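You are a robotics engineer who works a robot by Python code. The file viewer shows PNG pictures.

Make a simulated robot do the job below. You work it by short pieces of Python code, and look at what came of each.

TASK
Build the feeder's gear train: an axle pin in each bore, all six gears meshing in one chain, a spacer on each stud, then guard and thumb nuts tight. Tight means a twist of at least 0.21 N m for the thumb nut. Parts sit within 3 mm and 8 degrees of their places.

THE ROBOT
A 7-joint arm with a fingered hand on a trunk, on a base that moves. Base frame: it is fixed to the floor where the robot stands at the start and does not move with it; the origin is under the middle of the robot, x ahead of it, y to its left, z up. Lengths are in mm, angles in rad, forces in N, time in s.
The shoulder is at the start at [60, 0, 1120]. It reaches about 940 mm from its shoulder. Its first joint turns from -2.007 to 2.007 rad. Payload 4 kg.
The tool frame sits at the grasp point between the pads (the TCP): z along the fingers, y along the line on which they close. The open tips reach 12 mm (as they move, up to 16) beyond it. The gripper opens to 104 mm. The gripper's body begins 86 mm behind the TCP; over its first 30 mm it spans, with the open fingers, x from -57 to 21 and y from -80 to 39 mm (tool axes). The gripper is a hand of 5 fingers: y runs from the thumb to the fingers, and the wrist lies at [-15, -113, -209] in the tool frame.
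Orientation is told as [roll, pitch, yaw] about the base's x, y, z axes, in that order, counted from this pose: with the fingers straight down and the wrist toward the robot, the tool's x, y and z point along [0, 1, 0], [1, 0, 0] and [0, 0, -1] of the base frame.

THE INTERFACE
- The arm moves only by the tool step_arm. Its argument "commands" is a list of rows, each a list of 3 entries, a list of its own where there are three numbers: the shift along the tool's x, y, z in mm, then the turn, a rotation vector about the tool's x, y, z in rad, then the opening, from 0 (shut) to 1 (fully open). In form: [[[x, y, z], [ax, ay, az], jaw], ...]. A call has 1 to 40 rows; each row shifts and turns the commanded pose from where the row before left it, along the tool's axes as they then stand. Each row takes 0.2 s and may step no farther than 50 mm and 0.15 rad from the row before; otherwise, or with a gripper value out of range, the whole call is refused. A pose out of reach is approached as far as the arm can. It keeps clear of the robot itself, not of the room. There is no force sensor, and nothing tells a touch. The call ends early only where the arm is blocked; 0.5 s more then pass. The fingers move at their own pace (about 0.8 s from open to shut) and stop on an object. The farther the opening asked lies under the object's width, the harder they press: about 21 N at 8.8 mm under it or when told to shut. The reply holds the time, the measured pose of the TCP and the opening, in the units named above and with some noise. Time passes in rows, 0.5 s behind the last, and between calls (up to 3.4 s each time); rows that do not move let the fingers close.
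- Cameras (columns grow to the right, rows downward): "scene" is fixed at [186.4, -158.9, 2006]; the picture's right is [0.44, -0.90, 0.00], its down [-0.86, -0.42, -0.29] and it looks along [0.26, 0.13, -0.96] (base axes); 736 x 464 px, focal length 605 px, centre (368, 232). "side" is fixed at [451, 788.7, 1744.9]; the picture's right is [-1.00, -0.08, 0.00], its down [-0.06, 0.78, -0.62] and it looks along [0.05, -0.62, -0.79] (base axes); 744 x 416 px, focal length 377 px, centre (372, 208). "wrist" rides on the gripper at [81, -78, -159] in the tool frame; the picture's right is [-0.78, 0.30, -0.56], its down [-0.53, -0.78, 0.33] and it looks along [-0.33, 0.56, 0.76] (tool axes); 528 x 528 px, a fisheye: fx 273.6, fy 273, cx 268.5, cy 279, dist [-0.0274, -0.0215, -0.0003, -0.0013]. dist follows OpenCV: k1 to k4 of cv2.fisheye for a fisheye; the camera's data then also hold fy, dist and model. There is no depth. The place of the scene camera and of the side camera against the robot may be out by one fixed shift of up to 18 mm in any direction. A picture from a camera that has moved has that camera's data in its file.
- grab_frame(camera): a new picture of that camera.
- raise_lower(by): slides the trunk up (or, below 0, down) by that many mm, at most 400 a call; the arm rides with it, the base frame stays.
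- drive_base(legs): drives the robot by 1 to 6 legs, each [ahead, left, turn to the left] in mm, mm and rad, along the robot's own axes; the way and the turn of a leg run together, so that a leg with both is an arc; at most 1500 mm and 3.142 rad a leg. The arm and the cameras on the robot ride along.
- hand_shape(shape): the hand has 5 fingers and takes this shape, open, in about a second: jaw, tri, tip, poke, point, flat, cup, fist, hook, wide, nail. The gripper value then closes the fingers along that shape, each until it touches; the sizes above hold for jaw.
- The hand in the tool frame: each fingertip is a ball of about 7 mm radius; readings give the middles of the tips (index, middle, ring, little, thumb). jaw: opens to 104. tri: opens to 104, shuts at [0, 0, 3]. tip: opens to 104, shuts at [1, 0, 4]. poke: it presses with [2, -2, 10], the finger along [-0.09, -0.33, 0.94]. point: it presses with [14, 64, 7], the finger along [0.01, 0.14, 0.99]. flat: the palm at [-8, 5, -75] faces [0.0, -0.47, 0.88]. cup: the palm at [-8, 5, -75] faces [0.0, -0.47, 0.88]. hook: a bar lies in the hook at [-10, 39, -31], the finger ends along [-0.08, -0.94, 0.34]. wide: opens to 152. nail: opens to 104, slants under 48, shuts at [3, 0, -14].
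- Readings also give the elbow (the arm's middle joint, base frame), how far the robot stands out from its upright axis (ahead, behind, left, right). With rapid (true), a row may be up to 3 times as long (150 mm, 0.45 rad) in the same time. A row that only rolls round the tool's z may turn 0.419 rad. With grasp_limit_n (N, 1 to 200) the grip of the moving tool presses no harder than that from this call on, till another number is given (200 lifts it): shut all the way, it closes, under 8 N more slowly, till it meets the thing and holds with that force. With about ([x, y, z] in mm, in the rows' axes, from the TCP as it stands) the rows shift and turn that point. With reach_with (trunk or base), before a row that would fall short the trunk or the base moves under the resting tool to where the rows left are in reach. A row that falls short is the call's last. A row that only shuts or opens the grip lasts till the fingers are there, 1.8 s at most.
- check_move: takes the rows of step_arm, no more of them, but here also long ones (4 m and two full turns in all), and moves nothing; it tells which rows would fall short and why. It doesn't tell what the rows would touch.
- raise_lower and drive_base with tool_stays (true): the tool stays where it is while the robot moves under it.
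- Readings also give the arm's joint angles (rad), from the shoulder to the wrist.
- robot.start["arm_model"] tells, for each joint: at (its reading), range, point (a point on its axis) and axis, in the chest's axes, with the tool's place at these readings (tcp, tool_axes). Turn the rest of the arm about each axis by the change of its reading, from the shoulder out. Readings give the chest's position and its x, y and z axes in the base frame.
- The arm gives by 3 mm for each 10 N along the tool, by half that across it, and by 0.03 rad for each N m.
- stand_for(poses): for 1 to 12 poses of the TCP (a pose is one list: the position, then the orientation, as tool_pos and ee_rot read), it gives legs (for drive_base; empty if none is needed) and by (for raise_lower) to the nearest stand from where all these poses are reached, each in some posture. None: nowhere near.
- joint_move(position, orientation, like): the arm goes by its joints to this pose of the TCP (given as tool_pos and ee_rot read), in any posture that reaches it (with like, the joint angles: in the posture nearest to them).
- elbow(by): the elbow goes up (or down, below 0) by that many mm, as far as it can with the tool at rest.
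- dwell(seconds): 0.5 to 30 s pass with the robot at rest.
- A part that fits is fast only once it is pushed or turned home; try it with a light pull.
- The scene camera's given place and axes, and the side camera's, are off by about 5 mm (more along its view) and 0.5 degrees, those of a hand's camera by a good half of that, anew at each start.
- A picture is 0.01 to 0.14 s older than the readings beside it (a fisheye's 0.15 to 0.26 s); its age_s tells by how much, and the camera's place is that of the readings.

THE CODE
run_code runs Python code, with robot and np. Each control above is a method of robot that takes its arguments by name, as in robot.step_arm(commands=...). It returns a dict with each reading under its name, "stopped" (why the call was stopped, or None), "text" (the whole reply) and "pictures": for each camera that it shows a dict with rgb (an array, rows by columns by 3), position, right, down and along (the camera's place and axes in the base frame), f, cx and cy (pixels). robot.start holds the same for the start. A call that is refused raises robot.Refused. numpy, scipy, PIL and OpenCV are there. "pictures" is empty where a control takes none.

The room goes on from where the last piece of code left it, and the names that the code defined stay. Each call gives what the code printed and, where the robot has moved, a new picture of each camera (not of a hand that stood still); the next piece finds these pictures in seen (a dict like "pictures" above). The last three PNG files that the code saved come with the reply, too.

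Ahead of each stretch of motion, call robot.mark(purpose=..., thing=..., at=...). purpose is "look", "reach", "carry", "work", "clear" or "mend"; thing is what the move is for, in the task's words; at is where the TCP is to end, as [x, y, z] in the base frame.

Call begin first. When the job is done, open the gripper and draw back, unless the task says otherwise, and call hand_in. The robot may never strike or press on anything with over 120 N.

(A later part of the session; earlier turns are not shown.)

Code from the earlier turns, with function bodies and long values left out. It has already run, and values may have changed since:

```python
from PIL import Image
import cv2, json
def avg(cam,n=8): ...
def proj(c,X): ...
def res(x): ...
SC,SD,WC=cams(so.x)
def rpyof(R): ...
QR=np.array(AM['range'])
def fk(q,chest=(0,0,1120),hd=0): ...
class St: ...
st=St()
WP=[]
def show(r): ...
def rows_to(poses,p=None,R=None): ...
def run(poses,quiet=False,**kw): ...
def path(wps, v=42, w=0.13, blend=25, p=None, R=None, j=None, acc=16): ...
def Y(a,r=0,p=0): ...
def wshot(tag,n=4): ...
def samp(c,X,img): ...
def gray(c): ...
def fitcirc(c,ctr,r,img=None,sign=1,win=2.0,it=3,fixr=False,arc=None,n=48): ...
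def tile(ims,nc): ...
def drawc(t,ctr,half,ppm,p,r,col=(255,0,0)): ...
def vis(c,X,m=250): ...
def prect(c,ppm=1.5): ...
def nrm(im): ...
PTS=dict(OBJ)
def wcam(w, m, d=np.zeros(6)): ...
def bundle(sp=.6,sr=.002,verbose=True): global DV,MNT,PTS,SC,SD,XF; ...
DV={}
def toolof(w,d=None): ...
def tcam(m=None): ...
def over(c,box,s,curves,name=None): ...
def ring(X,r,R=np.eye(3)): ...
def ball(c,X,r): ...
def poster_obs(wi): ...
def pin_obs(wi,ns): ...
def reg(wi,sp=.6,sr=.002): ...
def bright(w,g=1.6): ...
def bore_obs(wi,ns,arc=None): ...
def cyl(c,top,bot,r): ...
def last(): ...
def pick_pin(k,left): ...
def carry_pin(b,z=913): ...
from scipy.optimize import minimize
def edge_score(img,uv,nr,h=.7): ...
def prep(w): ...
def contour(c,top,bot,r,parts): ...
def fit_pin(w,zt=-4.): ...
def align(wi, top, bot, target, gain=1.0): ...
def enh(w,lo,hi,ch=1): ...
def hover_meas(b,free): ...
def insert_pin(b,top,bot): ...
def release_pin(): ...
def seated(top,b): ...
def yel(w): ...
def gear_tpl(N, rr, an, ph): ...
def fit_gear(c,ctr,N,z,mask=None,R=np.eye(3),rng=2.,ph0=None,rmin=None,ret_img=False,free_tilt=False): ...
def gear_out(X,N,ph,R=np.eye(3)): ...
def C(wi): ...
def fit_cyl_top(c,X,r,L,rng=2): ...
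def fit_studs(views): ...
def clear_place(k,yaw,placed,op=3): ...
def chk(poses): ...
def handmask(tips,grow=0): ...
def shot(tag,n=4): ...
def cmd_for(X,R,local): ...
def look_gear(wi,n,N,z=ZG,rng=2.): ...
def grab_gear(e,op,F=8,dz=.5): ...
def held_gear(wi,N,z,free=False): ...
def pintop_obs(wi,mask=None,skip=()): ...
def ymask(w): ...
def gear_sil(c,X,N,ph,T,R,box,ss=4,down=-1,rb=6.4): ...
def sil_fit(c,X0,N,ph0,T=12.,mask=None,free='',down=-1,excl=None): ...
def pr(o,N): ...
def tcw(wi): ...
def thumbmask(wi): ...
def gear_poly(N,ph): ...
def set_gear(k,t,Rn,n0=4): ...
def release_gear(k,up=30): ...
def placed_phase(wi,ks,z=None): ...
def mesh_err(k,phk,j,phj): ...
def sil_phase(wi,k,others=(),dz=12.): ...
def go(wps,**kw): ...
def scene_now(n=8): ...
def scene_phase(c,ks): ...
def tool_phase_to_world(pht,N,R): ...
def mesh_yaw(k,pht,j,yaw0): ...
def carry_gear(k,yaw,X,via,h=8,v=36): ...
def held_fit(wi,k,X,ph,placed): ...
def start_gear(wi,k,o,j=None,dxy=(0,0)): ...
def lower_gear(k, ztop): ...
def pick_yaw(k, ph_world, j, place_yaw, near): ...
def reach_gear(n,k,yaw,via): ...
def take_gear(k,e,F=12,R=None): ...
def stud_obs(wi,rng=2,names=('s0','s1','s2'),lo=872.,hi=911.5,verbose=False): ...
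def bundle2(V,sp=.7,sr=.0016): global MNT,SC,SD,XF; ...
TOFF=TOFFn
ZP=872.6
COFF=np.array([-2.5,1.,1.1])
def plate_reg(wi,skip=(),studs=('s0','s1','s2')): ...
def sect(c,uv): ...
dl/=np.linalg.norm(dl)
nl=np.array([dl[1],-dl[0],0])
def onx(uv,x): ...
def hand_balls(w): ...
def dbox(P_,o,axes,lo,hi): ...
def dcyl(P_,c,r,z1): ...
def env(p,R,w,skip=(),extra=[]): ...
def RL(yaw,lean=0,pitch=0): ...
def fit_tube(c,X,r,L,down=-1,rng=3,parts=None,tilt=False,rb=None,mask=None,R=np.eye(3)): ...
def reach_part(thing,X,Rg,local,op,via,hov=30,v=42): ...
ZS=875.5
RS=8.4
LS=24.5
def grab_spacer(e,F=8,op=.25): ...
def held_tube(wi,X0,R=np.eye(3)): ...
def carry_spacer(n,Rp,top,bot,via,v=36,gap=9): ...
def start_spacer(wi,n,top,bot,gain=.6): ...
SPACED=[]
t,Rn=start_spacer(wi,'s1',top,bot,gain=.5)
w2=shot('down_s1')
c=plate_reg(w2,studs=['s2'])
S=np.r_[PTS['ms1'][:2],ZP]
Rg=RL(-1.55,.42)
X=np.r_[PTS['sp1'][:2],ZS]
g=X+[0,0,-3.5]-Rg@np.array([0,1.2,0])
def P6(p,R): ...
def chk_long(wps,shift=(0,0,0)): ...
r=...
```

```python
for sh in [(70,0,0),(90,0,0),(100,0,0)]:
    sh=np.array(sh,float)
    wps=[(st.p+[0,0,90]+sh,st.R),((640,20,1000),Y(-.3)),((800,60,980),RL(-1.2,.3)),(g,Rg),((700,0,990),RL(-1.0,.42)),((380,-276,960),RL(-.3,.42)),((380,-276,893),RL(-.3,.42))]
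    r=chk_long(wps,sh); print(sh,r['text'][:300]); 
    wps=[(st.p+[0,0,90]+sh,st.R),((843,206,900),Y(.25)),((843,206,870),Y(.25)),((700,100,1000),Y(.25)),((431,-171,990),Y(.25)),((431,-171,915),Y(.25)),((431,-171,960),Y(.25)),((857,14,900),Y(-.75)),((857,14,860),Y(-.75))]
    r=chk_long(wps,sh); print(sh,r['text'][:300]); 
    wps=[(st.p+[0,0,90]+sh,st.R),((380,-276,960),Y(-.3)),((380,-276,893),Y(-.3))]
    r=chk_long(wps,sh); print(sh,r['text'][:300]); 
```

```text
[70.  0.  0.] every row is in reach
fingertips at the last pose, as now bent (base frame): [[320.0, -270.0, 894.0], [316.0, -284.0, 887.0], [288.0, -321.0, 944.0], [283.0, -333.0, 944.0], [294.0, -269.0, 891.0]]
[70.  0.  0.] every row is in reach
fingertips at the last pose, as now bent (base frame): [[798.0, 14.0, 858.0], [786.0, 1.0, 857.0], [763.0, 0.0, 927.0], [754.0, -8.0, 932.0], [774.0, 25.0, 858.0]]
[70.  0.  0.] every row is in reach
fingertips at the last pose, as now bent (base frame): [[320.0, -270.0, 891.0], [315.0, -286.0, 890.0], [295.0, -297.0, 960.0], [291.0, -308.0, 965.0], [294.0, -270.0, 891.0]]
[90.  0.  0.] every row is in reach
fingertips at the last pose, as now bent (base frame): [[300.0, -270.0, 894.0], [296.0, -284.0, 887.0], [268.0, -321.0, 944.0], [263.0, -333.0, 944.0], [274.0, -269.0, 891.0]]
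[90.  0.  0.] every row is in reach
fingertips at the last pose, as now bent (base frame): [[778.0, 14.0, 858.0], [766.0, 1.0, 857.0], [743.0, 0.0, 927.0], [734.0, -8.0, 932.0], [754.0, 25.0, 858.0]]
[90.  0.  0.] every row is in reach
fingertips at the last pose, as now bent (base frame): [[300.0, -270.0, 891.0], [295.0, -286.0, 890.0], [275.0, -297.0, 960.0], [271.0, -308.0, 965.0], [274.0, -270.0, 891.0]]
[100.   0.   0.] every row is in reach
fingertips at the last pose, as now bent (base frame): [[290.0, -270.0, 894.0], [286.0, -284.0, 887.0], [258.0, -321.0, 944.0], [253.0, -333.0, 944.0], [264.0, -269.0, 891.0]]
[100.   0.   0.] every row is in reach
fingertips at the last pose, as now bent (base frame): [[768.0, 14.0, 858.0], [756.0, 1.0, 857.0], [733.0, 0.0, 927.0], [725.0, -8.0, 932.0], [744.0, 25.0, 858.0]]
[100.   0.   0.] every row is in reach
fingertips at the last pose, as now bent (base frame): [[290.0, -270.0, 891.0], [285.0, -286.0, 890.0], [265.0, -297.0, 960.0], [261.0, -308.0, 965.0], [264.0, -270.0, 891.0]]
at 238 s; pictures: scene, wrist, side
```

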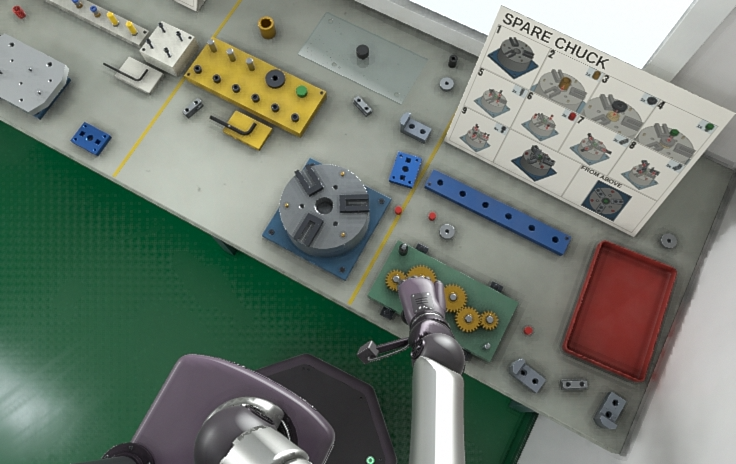

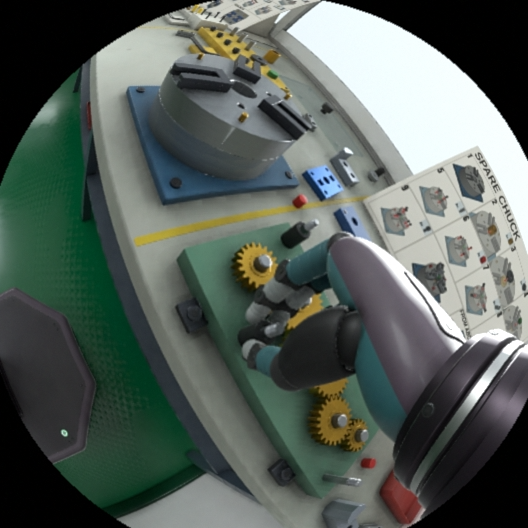

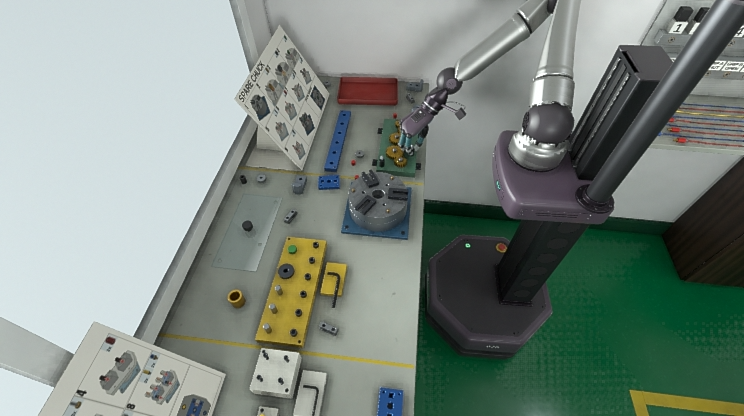

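```python
p0=st.p.copy()
robot.mark(purpose='clear',thing='spacer',at=[405.,-110.,990.])
ps=[(p0,st.R,.23),(p0,st.R,.23)]+path([(p0+[0,0,48],st.R,.23),((408,-108,992),Y(.35),.25)],v=30,acc=10,blend=15,j=.23)
run(ps)
r0=st.last
robot.mark(purpose='reach',thing='spacer',at=[498.,-108.,992.])
r=robot.drive_base(legs=[[90,0,0]]); print(r['text'])
```

```text
t 240.9 pos [405.4, -105.7, 993.3] rot [0.001, -0.005, 0.347] w 25.1 stop None | cmd [ 408. -108.  992.] [0.0, 0.0, 0.35]
   tips [[7.9, 19.6, 3.4], [-9.0, 20.4, 4.0], [-25.1, -7.0, -55.6], [-35.6, -9.8, -62.1], [0.6, -20.9, 3.2]] q [1.785, 0.681, 1.464, 2.251, -0.565, 0.37, -0.38] chest [-1.0, -0.3, 1119.3]
clock: 242.4
tool_pos: [494.7, -106.2, 992.7]
ee_rot: [-0.001, 0.002, 0.35]
gripper_width: 25.1
shape: tri
fingertips: [[7.9, 19.6, 3.4], [-9.0, 20.4, 4.0], [-25.1, -7.0, -55.6], [-35.6, -9.8, -62.1], [0.6, -20.9, 3.2]]
joint angles: [1.777, 0.675, 1.457, 2.248, -0.565, 0.368, -0.377]
elbow: [106.2, -212.9, 1390.9]
trunk travel left (down, up): [-700.0, 290.0]
robot x, y, heading: [87.8, 2.0, 0.002]
stands out: [467.0, 276.0, 276.0, 291.0]
chest position: [90.4, -0.9, 1119.5]
chest axes: [[1.0, 0.0, -0.0007], [0.0, 1.0, 0.0003], [0.0007, -0.0003, 1.0]]
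at 242 s; pictures: scene, wrist, side
```

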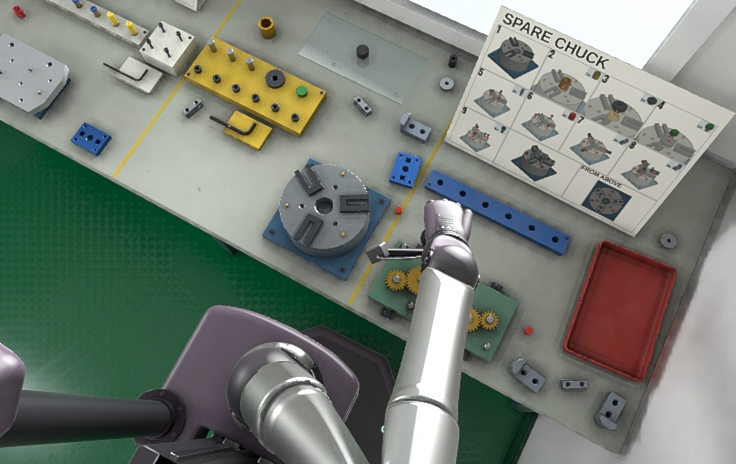

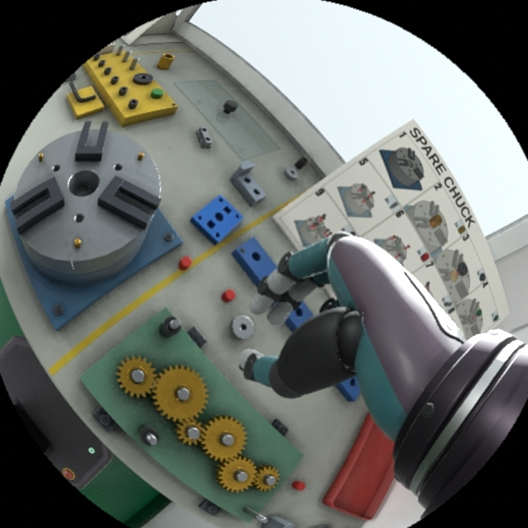

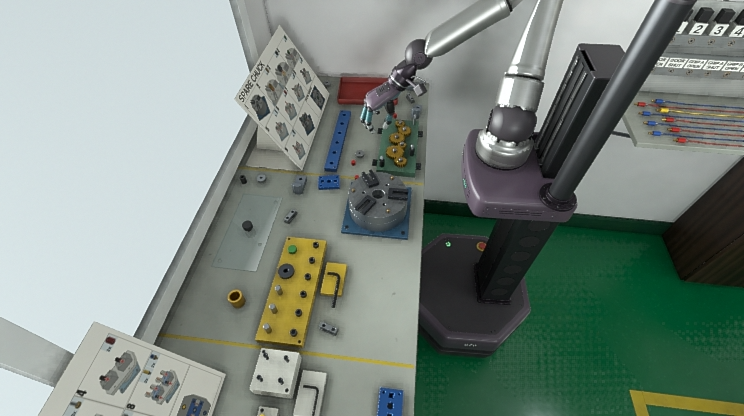

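```python
st.p=st.p+[90,0,0]
wi=shot('after_drive'); c=plate_reg(wi,studs=['s2'])
Rg=RL(-1.55,.42); gc=g-COFF
wps=[((620,-10,1000),Y(-.2),.26),((760,55,985),RL(-1.0,.28),.26),(gc-85*Rg[:,2]+[0,8,0],Rg,.26),(gc-38*Rg[:,2],Rg,.26)]
ps=path(wps,v=42,blend=20,acc=13)
print(len(ps),[env(p+COFF,R,27) for p,R,j in ps])
chk(ps)
```

```text
89 after_drive n 21 tool [ 495.02 -106.94  992.43] [  0.4    2.32 349.7 ] -cmd [-2.98  1.06  0.43] d [-0.44  0.5  -0.16] [0.65 0.88 1.25] rms 0.04
  q 0 [ 0.08 -1.27]  q 1 [-0.01 -0.28]  q 2 [ 0.4  -0.42]  q 3 [ 0.42 -0.58]  q 4 [ 0.89 -0.67]  q 5 [ 0.83 -1.05]

89 after_drive n 27 tool [ 494.73 -106.28  992.63] [  0.44   2.64 348.15] -cmd [-3.27  1.72  0.63] d [-0.6   1.33  0.07] [ 0.57  1.2  -0.31] rms 0.14
19 [(np.float64(131.1), 'table'), (np.float64(132.2), 'table'), (np.float64(133.9), 'table'), (np.float64(124.8), 'support'), (np.float64(112.3), 'support'), (np.float64(102.9), 'support'), (np.float64(95.2), 'support'), (np.float64(89.8), 'support'), (np.float64(87.1), 'support'), (np.float64(81.2), 'poster'), (np.float64(72.2), 'poster'), (np.float64(66.4), 'poster'), (np.float64(54.5), 'poster'), (np.float64(38.9), 'poster'), (np.float64(31.0), 'poster'), (np.float64(30.3), 'poster'), (np.float64(31.5), 'poster'), (np.float64(26.0), 'sill'), (np.float64(20.9), 'sill')]
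every row is in reach
fingertips at the last pose, as now bent (base frame): [[904.0, 6.0, 906.0], [889.0, 6.0, 899.0], [849.0, 32.0, 947.0], [837.0, 34.0, 948.0], [896.0, 47.0, 904.0]]
at 242 s; pictures: scene, wrist, side
```

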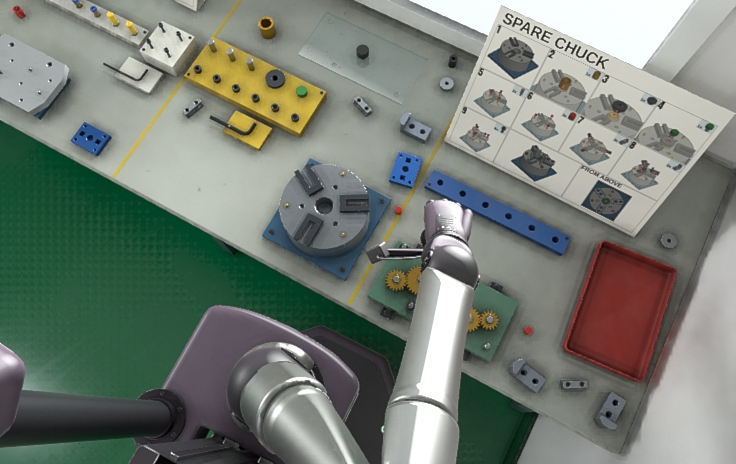

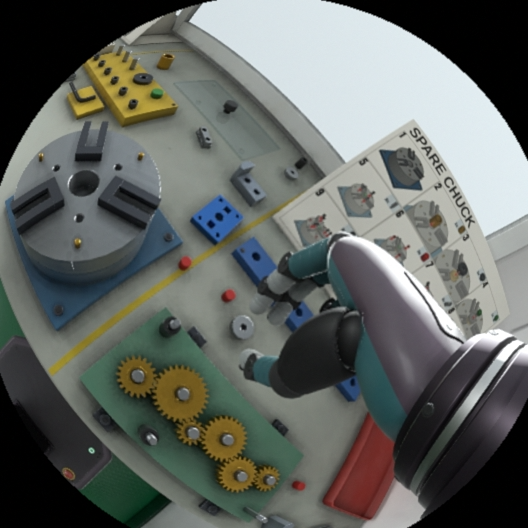

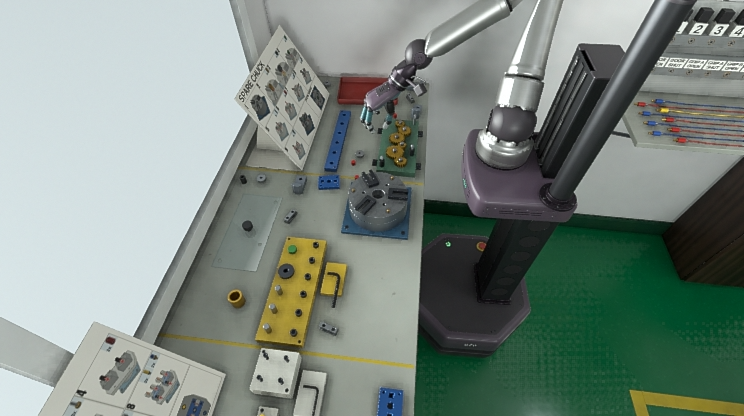

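```python
wps=[((620,-5,1000),Y(-.2),.26),((760,65,985),RL(-1.0,.28),.26),(gc-85*Rg[:,2]+[0,12,0],Rg,.26),(gc-38*Rg[:,2],Rg,.26)]
robot.mark(purpose='reach',thing='spacer',at=[float(x) for x in gc])
go(wps,v=40,blend=20,acc=11,w=.12)
wi=shot('hov_sp1'); c=C(wi)
t_,b_,im=fit_tube(c,X,RS,LS,rb=4.4,rng=5); print(t_,b_)
Image.fromarray(im).save('a.png')
p_,R_=toolof(WP[wi],DV[wi]); print('in tool',R_.T@(t_-p_))
```

```text
t 248.2 pos [895.0, 26.8, 907.4] rot [0.415, -0.003, -1.548] w 26.0 stop None | cmd [898.74  24.76 905.6 ] [0.42, 0.0, -1.55]
   tips [[7.1, 21.6, 3.5], [-9.0, 20.4, 4.0], [-25.1, -7.0, -55.6], [-35.6, -9.8, -62.1], [0.6, -20.9, 3.2]] q [-0.222, 1.262, -0.035, 0.698, -0.794, 1.075, 2.26] chest [90.2, 1.4, 1120.0]
90 hov_sp1 unregistered; tool [896.09  26.29 906.82] [  415.38    -1.1  -1547.31] -cmd [-2.65  1.53  1.22]
[912.72  22.11 875.5 ] [912.72  22.11 851.  ]
in tool [ 2.48  4.54 35.33]
at 248 s; pictures: scene, wrist, side, a.png
```

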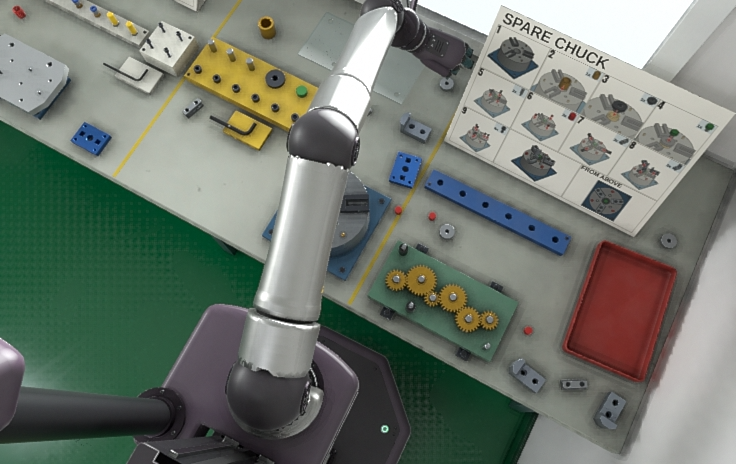

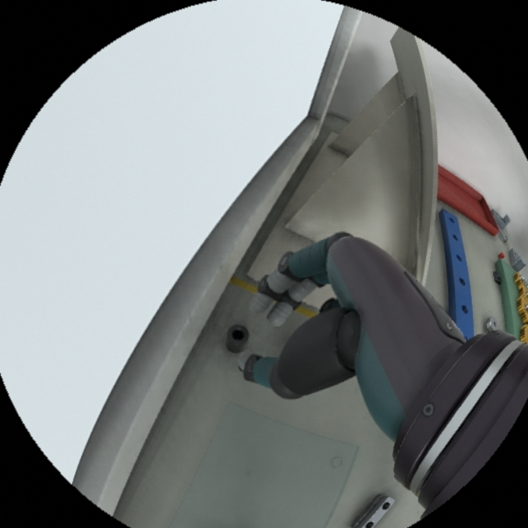

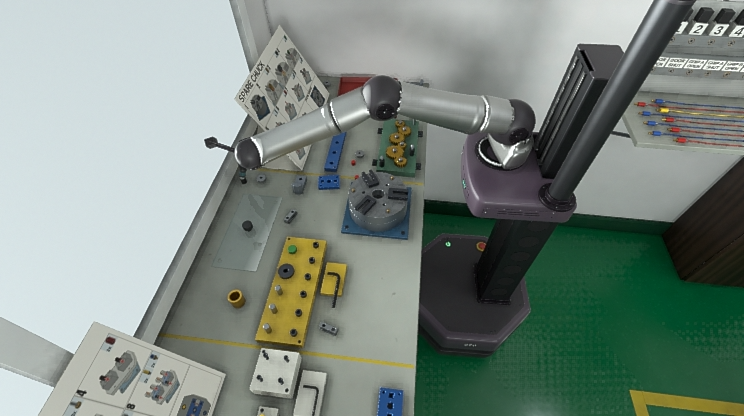

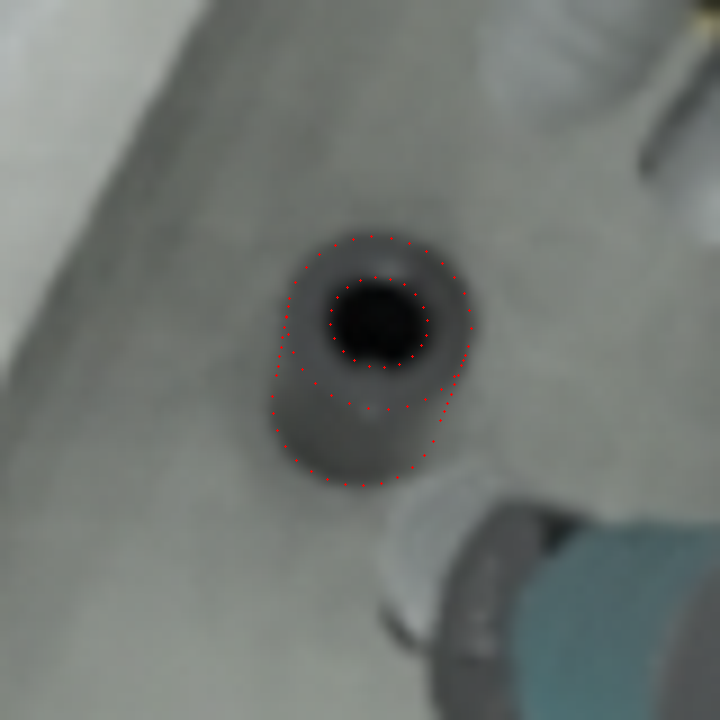

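```python
o=np.array([930,25,0.])
cur=[]
for n_,z_,col in [(6,927,(255,0,0)),(6,877,(0,255,0)),(30,927,(0,0,255))]:
    cur.append((proj(c,np.array([o+nl*n_+dl*s+[0,0,z_] for s in np.linspace(-150,150,60)])),col))
ga=np.array([t_[0],t_[1],866.5])-Rg@np.array([0,1.2,3.3]); print(ga,env(ga,Rg,27,skip=('sp1','table')))
a=over(bright(c,1.3),(90,200,350,500),4,cur,'a.png')
```

```text
[911.35  23.28 869.51] (np.float64(7.7), 'sill')
at 248 s; pictures: a.png
```

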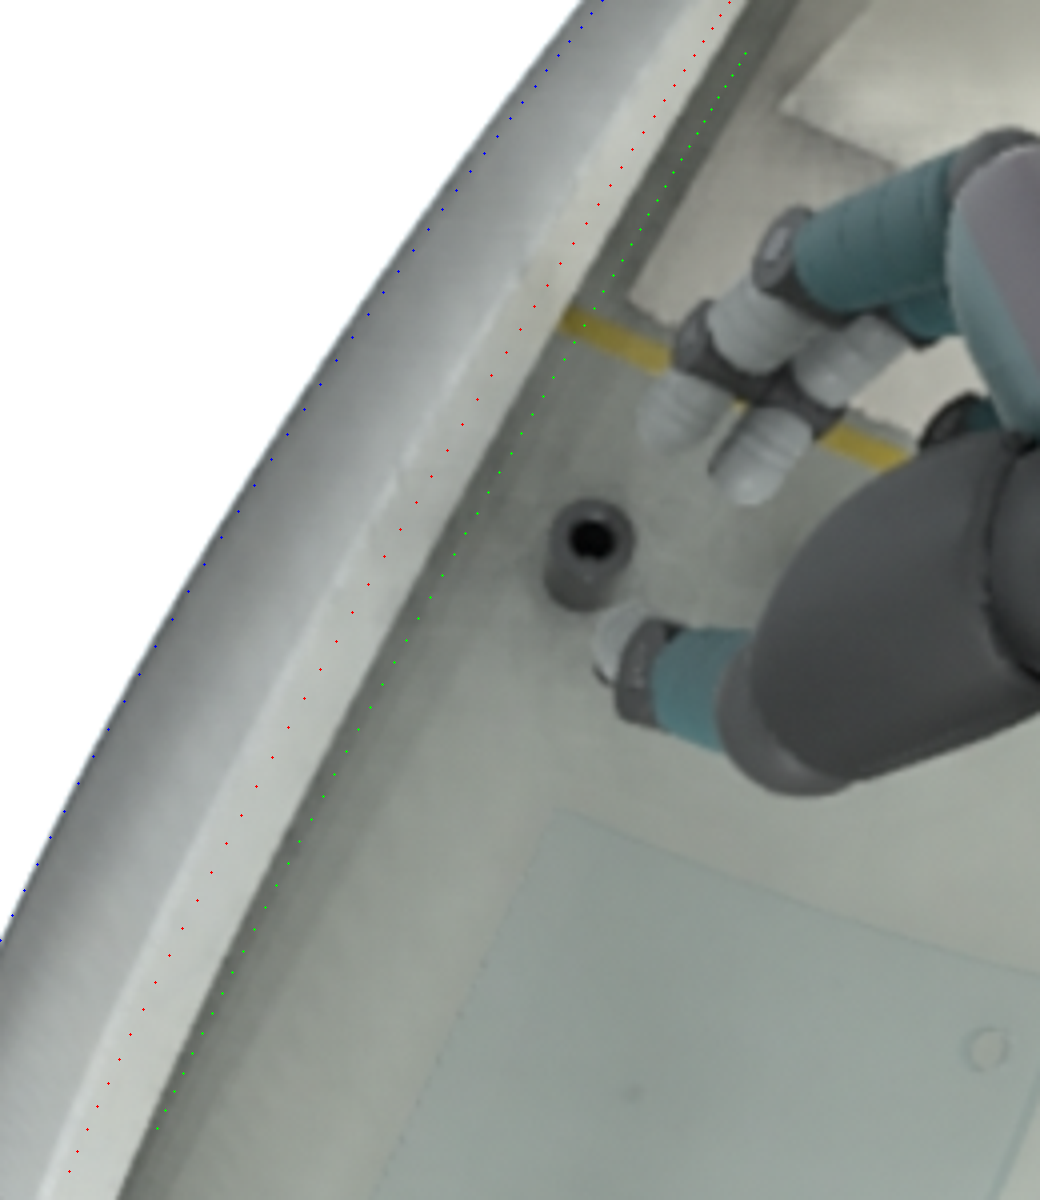

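```python
tg=st.p+(ga-p_)
robot.mark(purpose='reach',thing='spacer',at=[float(x) for x in ga])
ps=path([(tg-20*Rg[:,2],None,.26),(tg,None,.26)],v=10,acc=6,blend=4)
run(ps+[(tg,st.R,.19),(tg,st.R,0),(tg,st.R,0)],grasp_limit_n=8)
wi=shot('grip_sp1'); c=C(wi)
t2,b2,im=fit_tube(c,t_,RS,LS,rb=4.4,rng=3,tilt=True); print(t2,b2)
p_,R_=toolof(WP[wi],DV[wi]); top=R_.T@(t2-p_); bot=R_.T@(b2-p_); print(top,bot)
Image.fromarray(im).save('a.png')
```

```text
t 251.5 pos [910.5, 23.6, 868.3] rot [0.417, -0.001, -1.548] w 14.0 stop None | cmd [914.    21.75 868.29] [0.42, 0.0, -1.55]
   tips [[8.0, 13.8, 2.6], [-8.0, 12.7, 3.7], [-23.9, -7.4, -62.1], [-36.4, -7.8, -66.4], [0.2, -12.0, 2.2]] q [-0.211, 1.393, -0.037, 0.545, -0.782, 1.086, 2.238] chest [90.3, 1.4, 1120.0]
91 grip_sp1 unregistered; tool [910.33  23.98 867.81] [  414.4      0.41 -1549.57] -cmd [-3.67  2.22 -0.48]
[911.88  22.25 875.5 ] [911.51  21.69 851.  ]
[ 4.48  1.76 -6.43] [-5.74  2.32 15.84]
at 252 s; pictures: scene, wrist, side, a.png
```

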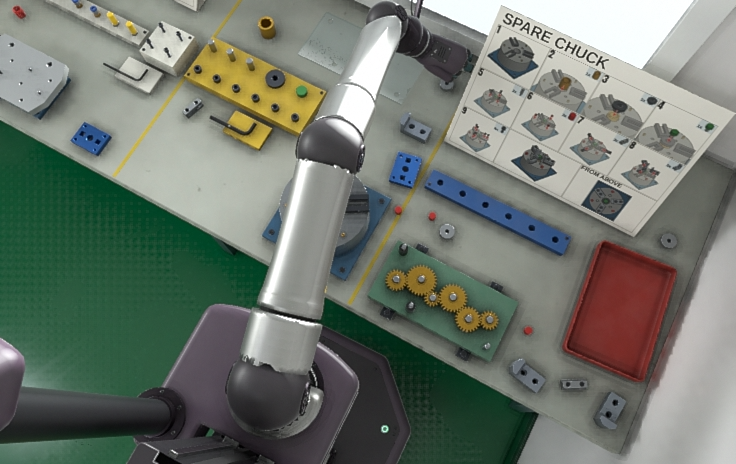

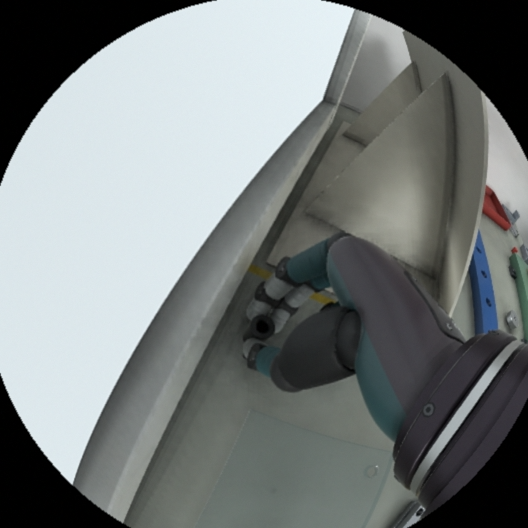

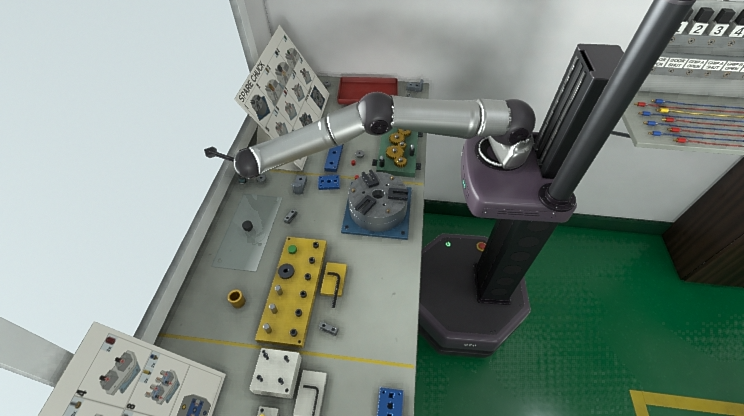

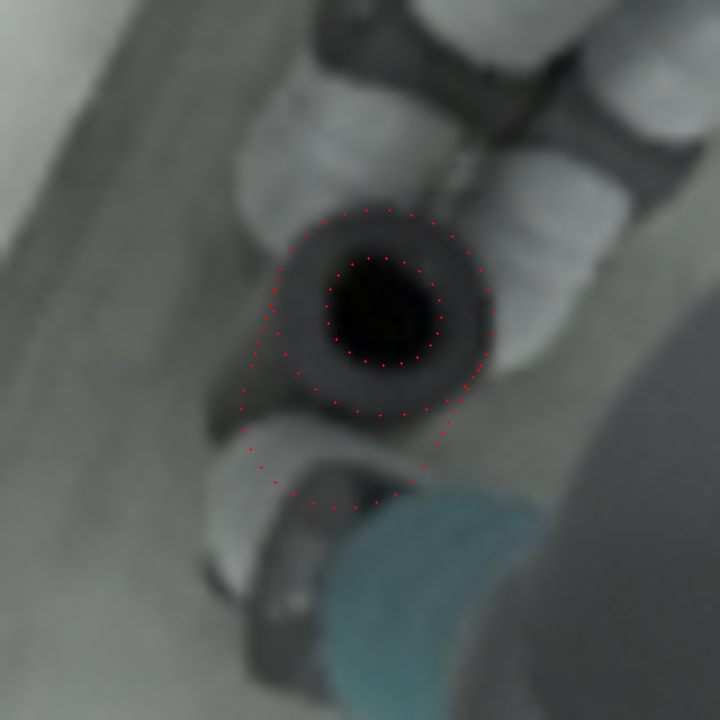

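```python
c=tcw(wi)
ims=[]
for a_ in (0.1,.2,.3):
    tp=np.array([3.,1.8,-6.]); ax=np.array([-np.sin(a_),0,np.cos(a_)]); 
    u,n=contour(c,tp,tp+LS*ax,RS,[('t',-180,170,30),('s+',.1,.9,8),('s-',.1,.9,8),('b',10,170,14)])
    ims.append(over(bright(c,2),(230,300,290,360),9,[(u,(255,0,0))]))
Image.fromarray(np.hstack(ims)).save('a.png')
```

```text
at 252 s; pictures: a.png
```

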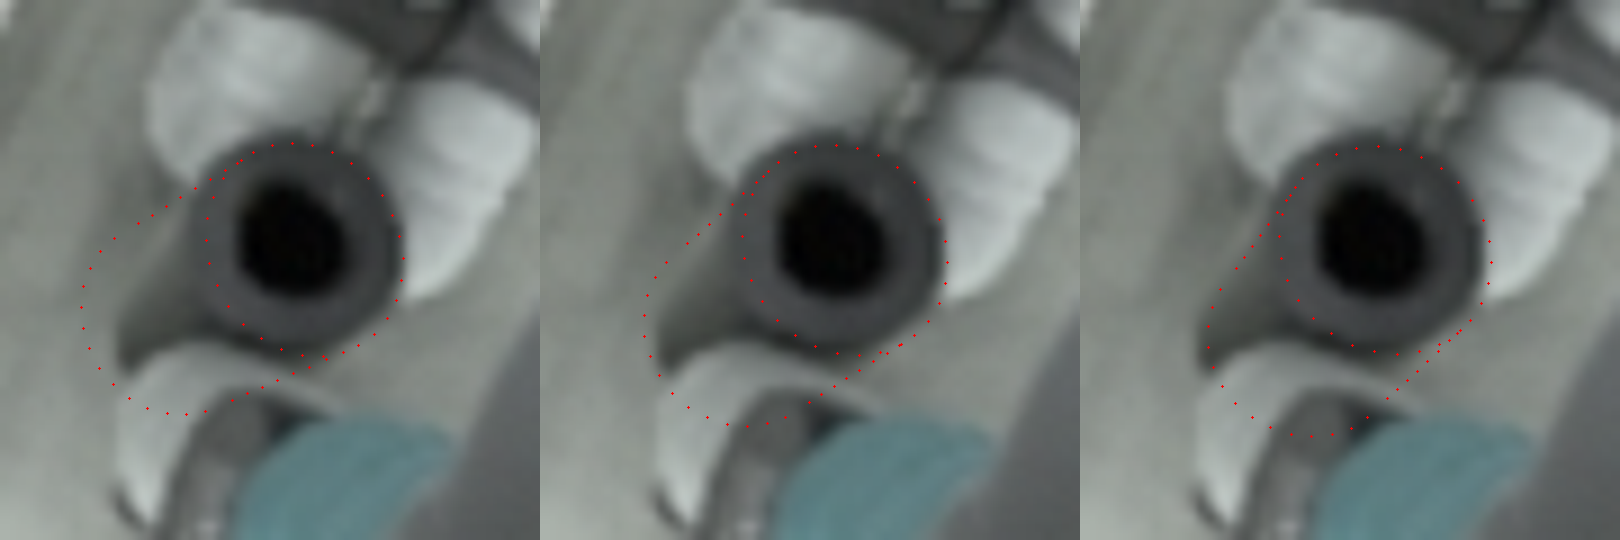

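```python
a_=.3; top=np.array([3.7,1.8,-6.]); bot=top+LS*np.array([-np.sin(a_),-.03,np.cos(a_)])
Rp=RL(-.3,.28); p0=st.p.copy()
S=np.r_[PTS['ms2'][:2],913.3]; t=S+[0,0,14]-Rp@bot-COFF
via=[(p0+[-3,0,14],Rg,0),(p0-85*Rg[:,2]+[0,12,0],Rg,0),((760,60,990),RL(-1.15,.36),0),((620,-30,1000),RL(-.75,.32),0),((420,-240,990),Rp,0)]
ps=path(via+[(t+[0,0,16],Rp,0),(t,Rp,0)],blend=18,acc=8,v=38)
print(len(ps),[env(p+COFF,R,15,skip=('sp1','sp0')) for p,R,j in ps[:16]])
robot.mark(purpose='carry',thing='spacer',at=[float(t[0]),float(t[1]),890.])
go(via+[(t+[0,0,16],Rp,0),(t,Rp,0)],blend=18,acc=8,v=38)
wi=shot('hov_s2'); c=plate_reg(wi,studs=['s2'])
im2=over(bright(c,1.5),(205,285,305,385),9,[(cyl(c,S,np.r_[S[:2],ZP],4),(255,0,0)),(cyl(tcw(wi),top,bot,RS),(0,255,0))],'a.png')
```

```text
24 [(np.float64(7.6), 'sill'), (np.float64(13.3), 'sill'), (np.float64(23.4), 'sill'), (np.float64(32.4), 'poster'), (np.float64(35.0), 'poster'), (np.float64(41.1), 'poster'), (np.float64(60.3), 'poster'), (np.float64(77.6), 'poster'), (np.float64(83.4), 'poster'), (np.float64(89.3), 'support'), (np.float64(89.7), 'support'), (np.float64(96.9), 'support'), (np.float64(108.5), 'support'), (np.float64(126.6), 'support'), (np.float64(132.5), 'table'), (np.float64(131.3), 'table')]
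t 256.9 pos [376.6, -277.0, 944.3] rot [0.281, 0.0, -0.305] w 13.1 stop None | cmd [ 380.78 -277.94  943.91] [0.28, 0.0, -0.3]
   tips [[8.0, 13.8, 2.6], [-9.0, 12.9, 3.8], [-24.8, -4.3, -65.2], [-37.5, -5.5, -70.7], [0.9, -11.8, 2.9]] q [0.635, 0.531, -0.733, 2.169, -1.744, -1.037, 1.19] chest [89.7, -0.3, 1118.5]
92 hov_s2 n 43 tool [ 376.85 -275.8   944.93] [ 282.94    3.15 -309.  ] -cmd [-3.93  2.14  1.02] d [-0.38 -0.34 -0.23] [ 4.35  1.89 -3.12] rms 0.05
  q 0 [0.13 0.16]  q 1 [-0.11  1.07]  q 2 [0.44 1.48]  q 3 [0.03 1.2 ]  q 4 [0.37 1.02]  q 5 [0.34 0.97]

92 hov_s2 n 49 tool [ 376.9  -276.95  944.81] [ 283.9     3.19 -306.32] -cmd [-3.87  0.99  0.9 ] d [-0.52 -1.82 -0.32] [ 5.27  1.64 -0.45] rms 0.11
at 257 s; pictures: scene, wrist, side, a.png
```

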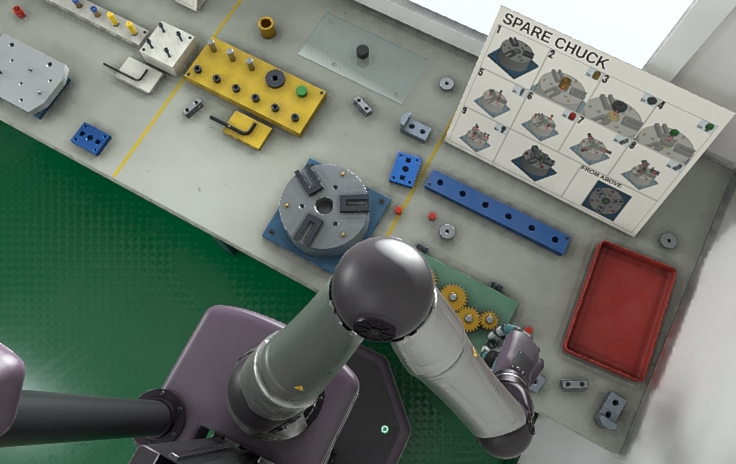

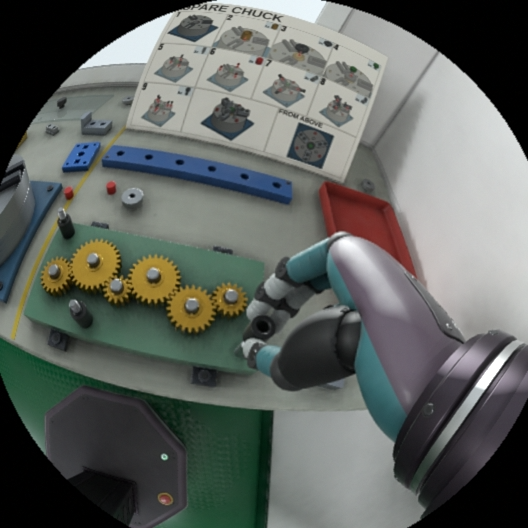

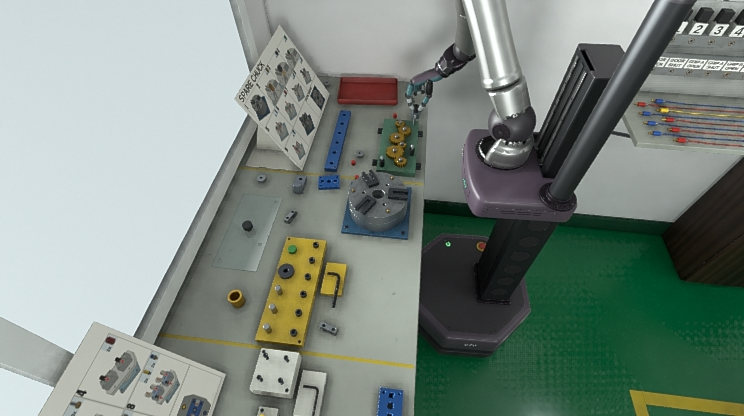

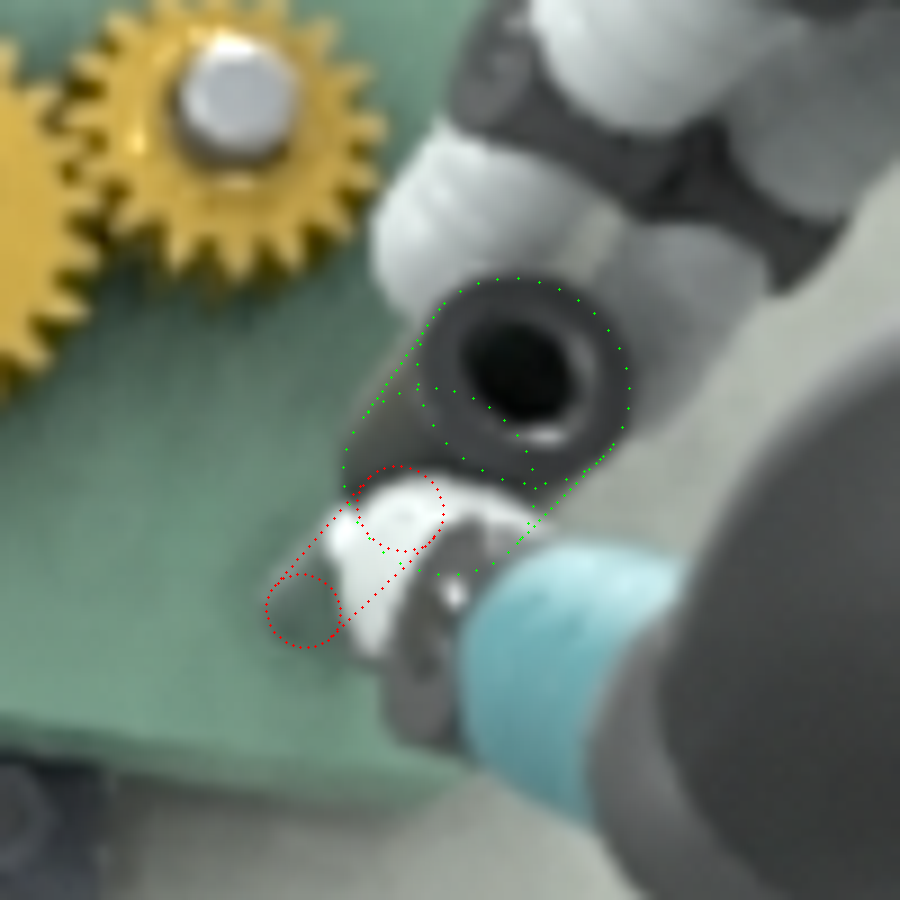

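```python
def held_tube2(wi,top0,ax0,plot=True):
    c=tcw(wi); img=prep(c)
    tm=np.ones((528,528),np.uint8); tt=np.array(WP[wi]['read']['fingertips'][4])+TOFF; u=proj(tcam(),tt);u2=proj(tcam(),tt+[0,-8,-30]); cv2.line(tm,(int(u[0]),int(u[1])),(int(u2[0]),int(u2[1])),0,24)
    def tb(x):
        a=ax0+np.array([x[3],x[4],0]); a/=np.linalg.norm(a); t=top0+x[:3]; return t,t+LS*a
    def cont(x):
        t,b=tb(x); u,n=contour(c,t,b,RS,[('t',-180,174,40),('s+',.05,.95,14),('s-',.05,.95,14),('b',5,175,30)]); u2,n2=contour(c,t,b,4.4,[('t',-180,165,10)]); return np.vstack([u,u2]),np.vstack([n,n2])
    u,_=cont(np.zeros(5)); ok=tm[u[:,1].astype(int),u[:,0].astype(int)]>0
    def f(x):
        u,n=cont(x); return -edge_score(img,u[ok],n[ok]).mean()+.02*x[2]**2+2*(x[3]**2+x[4]**2)
    res=[]
    for a in (-.05,0,.05):
        for b in (-.08,0,.08):
            x0=np.array([0,0,0,a,b]); s=minimize(f,x0,method='Nelder-Mead',options=dict(xatol=.005,fatol=1e-4,initial_simplex=x0+np.vstack([np.zeros(5),np.diag([.4,.4,.6,.03,.03])]))); res.append((s.fun,s.x))
    res.sort(key=lambda r:r[0])
    for r in res[:5]: print(round(r[0],3),tb(r[1]))
    t,b=tb(res[0][1]); u=cont(res[0][1])[0][ok]
    return t,b,over(bright(c,1.8),(230,300,290,360),14,[(u,(255,0,0))])
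ax=(bot-top)/LS
top,bot,im=held_tube2(wi,top,ax); Image.fromarray(im).save('a.png')
p_,R_=toolof(WP[wi],DV[wi]); print('bottom',p_+R_@bot,'top',p_+R_@top,'stud',S)
```

```text
-6.273 (array([ 3.92,  1.78, -6.55]), array([-3.  ,  7.9 , 16.14]))
-6.269 (array([ 3.89,  1.79, -6.55]), array([-2.81,  7.38, 16.35]))
-6.216 (array([ 3.82,  1.84, -6.31]), array([-4.28,  7.91, 16.  ]))
-6.215 (array([ 3.86,  1.79, -6.43]), array([-4.24,  7.86, 15.88]))
-6.092 (array([ 4.06,  1.81, -7.11]), array([-3.05,  0.39, 16.29]))
bottom [ 384.88 -277.75  928.45] top [ 379.21 -275.66  952.19] stud [ 379.71 -275.91  913.3 ]
at 257 s; pictures: a.png
```

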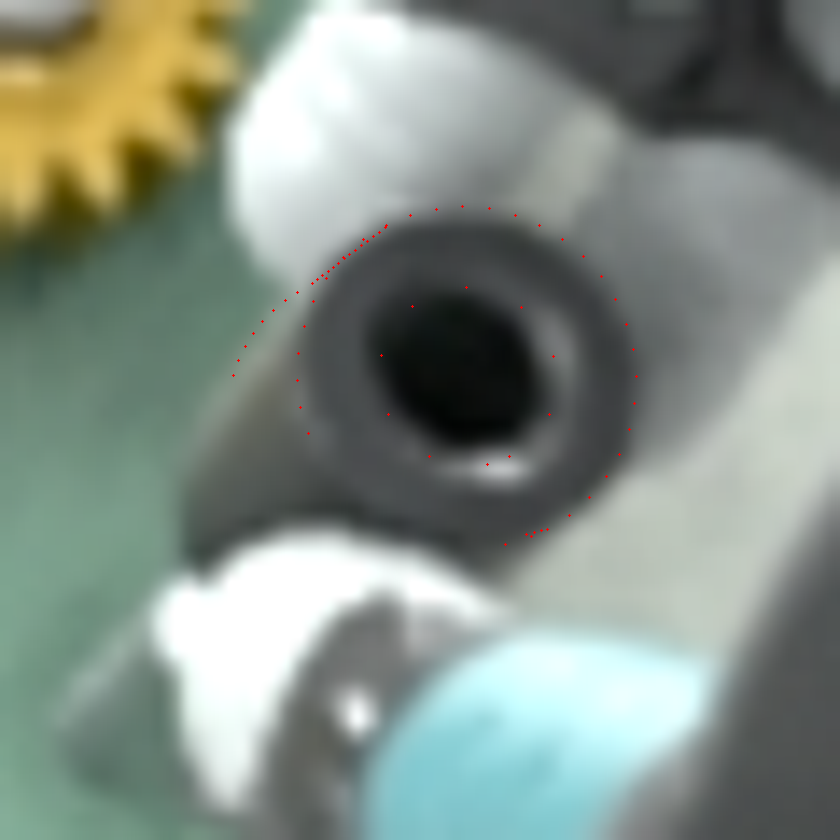

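```python
c=tcw(wi); ims=[]
tp=np.array([3.95,1.8,-6.7])
for bt in ([-3.05,0.39,16.6],[-3.6,-.8,16.5],[-2.7,1.6,16.9]):
    u,n=contour(c,tp,np.array(bt),RS,[('t',-180,170,30),('s+',.1,.9,8),('s-',.1,.9,8),('b',0,180,24)])
    ims.append(over(bright(c,2),(235,308,285,358),11,[(u,(255,0,0))]))
Image.fromarray(np.hstack(ims)).save('a.png')
sd,_=avg('side',6)
cs=dict(SD); cs['rgb']=sd['rgb']
p_,R_=toolof(WP[wi],DV[wi]); m=proj(cs,S).astype(int)
over(bright(cs,1.3),(m[0]-25,m[1]-35,m[0]+25,m[1]+15),16,[(cyl(cs,p_+R_@tp,p_+R_@np.array([-3.05,0.39,16.6]),RS)[::3],(255,0,0)),(cyl(cs,S,np.r_[S[:2],ZP],4)[::3],(0,0,255))],'b.png');
```

```text
at 257 s; pictures: a.png, b.png
```

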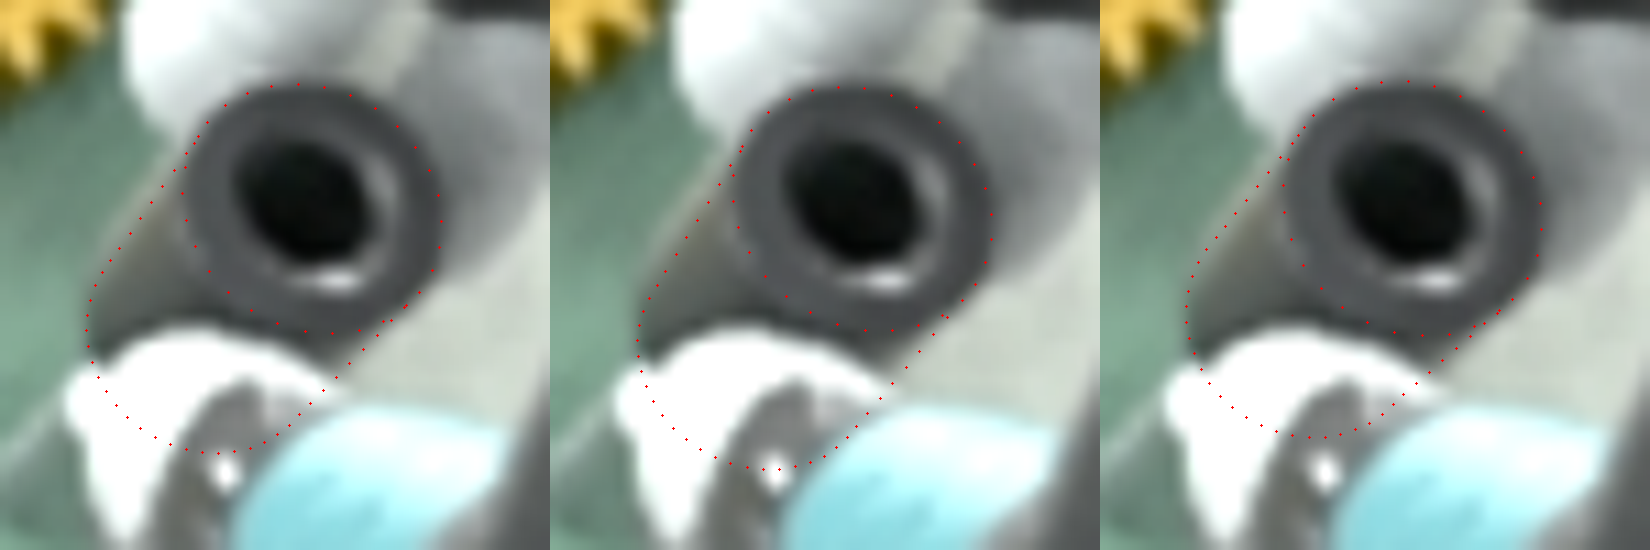

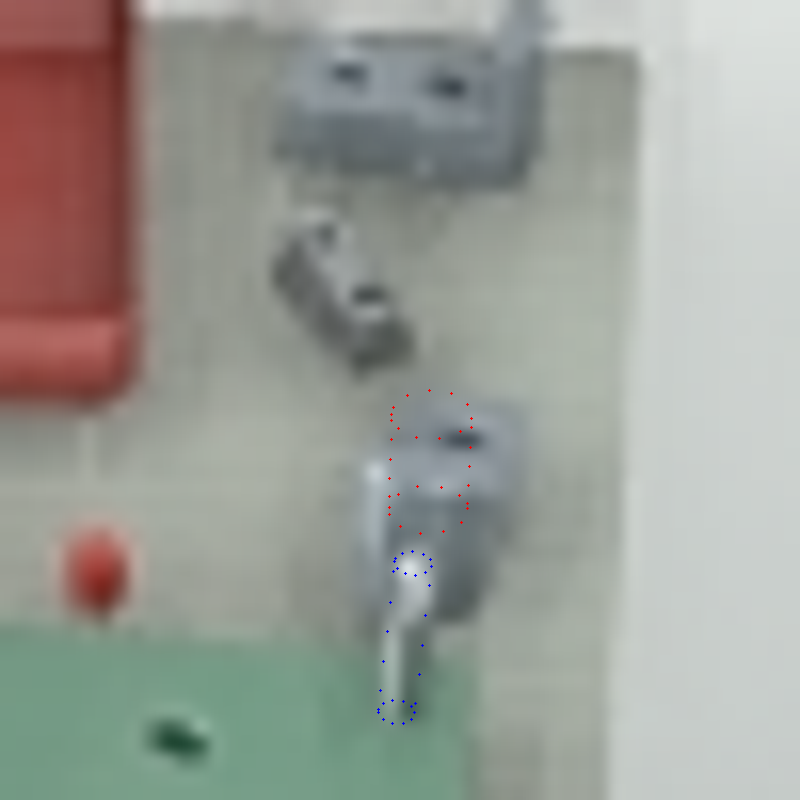

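```python
top=tp.copy(); bot=np.array([-2.9,.8,16.7])
p_,R_=toolof(WP[wi],DV[wi]); print('bottom',p_+R_@bot,'top',p_+R_@top,'stud',S)
t,Rn=start_spacer(wi,'s2',top,bot,gain=.8)
w2=last(); c=tcw(w2)
p_,R_=toolof(WP[w2],DV[w2]); print('bottom',p_+R_@bot,'top',p_+R_@top,'stud',S)
u,n=contour(c,top,bot,RS,[('t',-180,170,30),('s+',.1,.9,8),('s-',.1,.9,8),('b',0,180,24)])
over(bright(c,2),(225,298,295,368),11,[(u,(255,0,0))],'b.png');
```

```text
bottom [ 378.19 -275.37  927.96] top [ 379.22 -275.67  952.34] stud [ 379.71 -275.91  913.3 ]
t 259.4 pos [377.0, -275.3, 923.4] rot [0.283, -0.031, -0.305] w 13.1 stop None | cmd [ 381.73 -278.32  921.51] [0.28, -0.035, -0.3]
   tips [[8.0, 13.8, 2.6], [-9.4, 12.0, 3.4], [-24.8, -4.3, -65.2], [-37.5, -5.5, -70.7], [0.9, -11.8, 2.9]] q [0.686, 0.606, -0.686, 2.185, -1.637, -1.058, 1.065] chest [89.7, -0.4, 1118.5]
93 on_s2 n 43 tool [ 376.97 -276.29  922.68] [ 281.23  -30.87 -304.36] -cmd [-4.76  2.02  1.17] d [ 0.53  0.23 -0.38] [1.81 0.97 0.31] rms 0.05
  q 0 [-0.39 -0.44]  q 1 [-0.38  0.46]  q 2 [-0.26  0.36]  q 3 [-0.11  0.35]  q 4 [ 0.28 -0.04]  q 5 [ 0.54 -0.43]

93 on_s2 n 49 tool [ 377.19 -276.27  922.28] [ 281.58  -31.62 -304.46] -cmd [-4.54  2.05  0.77] d [ 0.61  0.25 -0.83] [1.91 0.14 0.22] rms 0.12
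bottom [ 379.02 -274.9   905.46] top [ 379.26 -274.89  929.86] stud [ 379.71 -275.91  913.3 ]
at 259 s; pictures: scene, wrist, side, a.png, b.png
```

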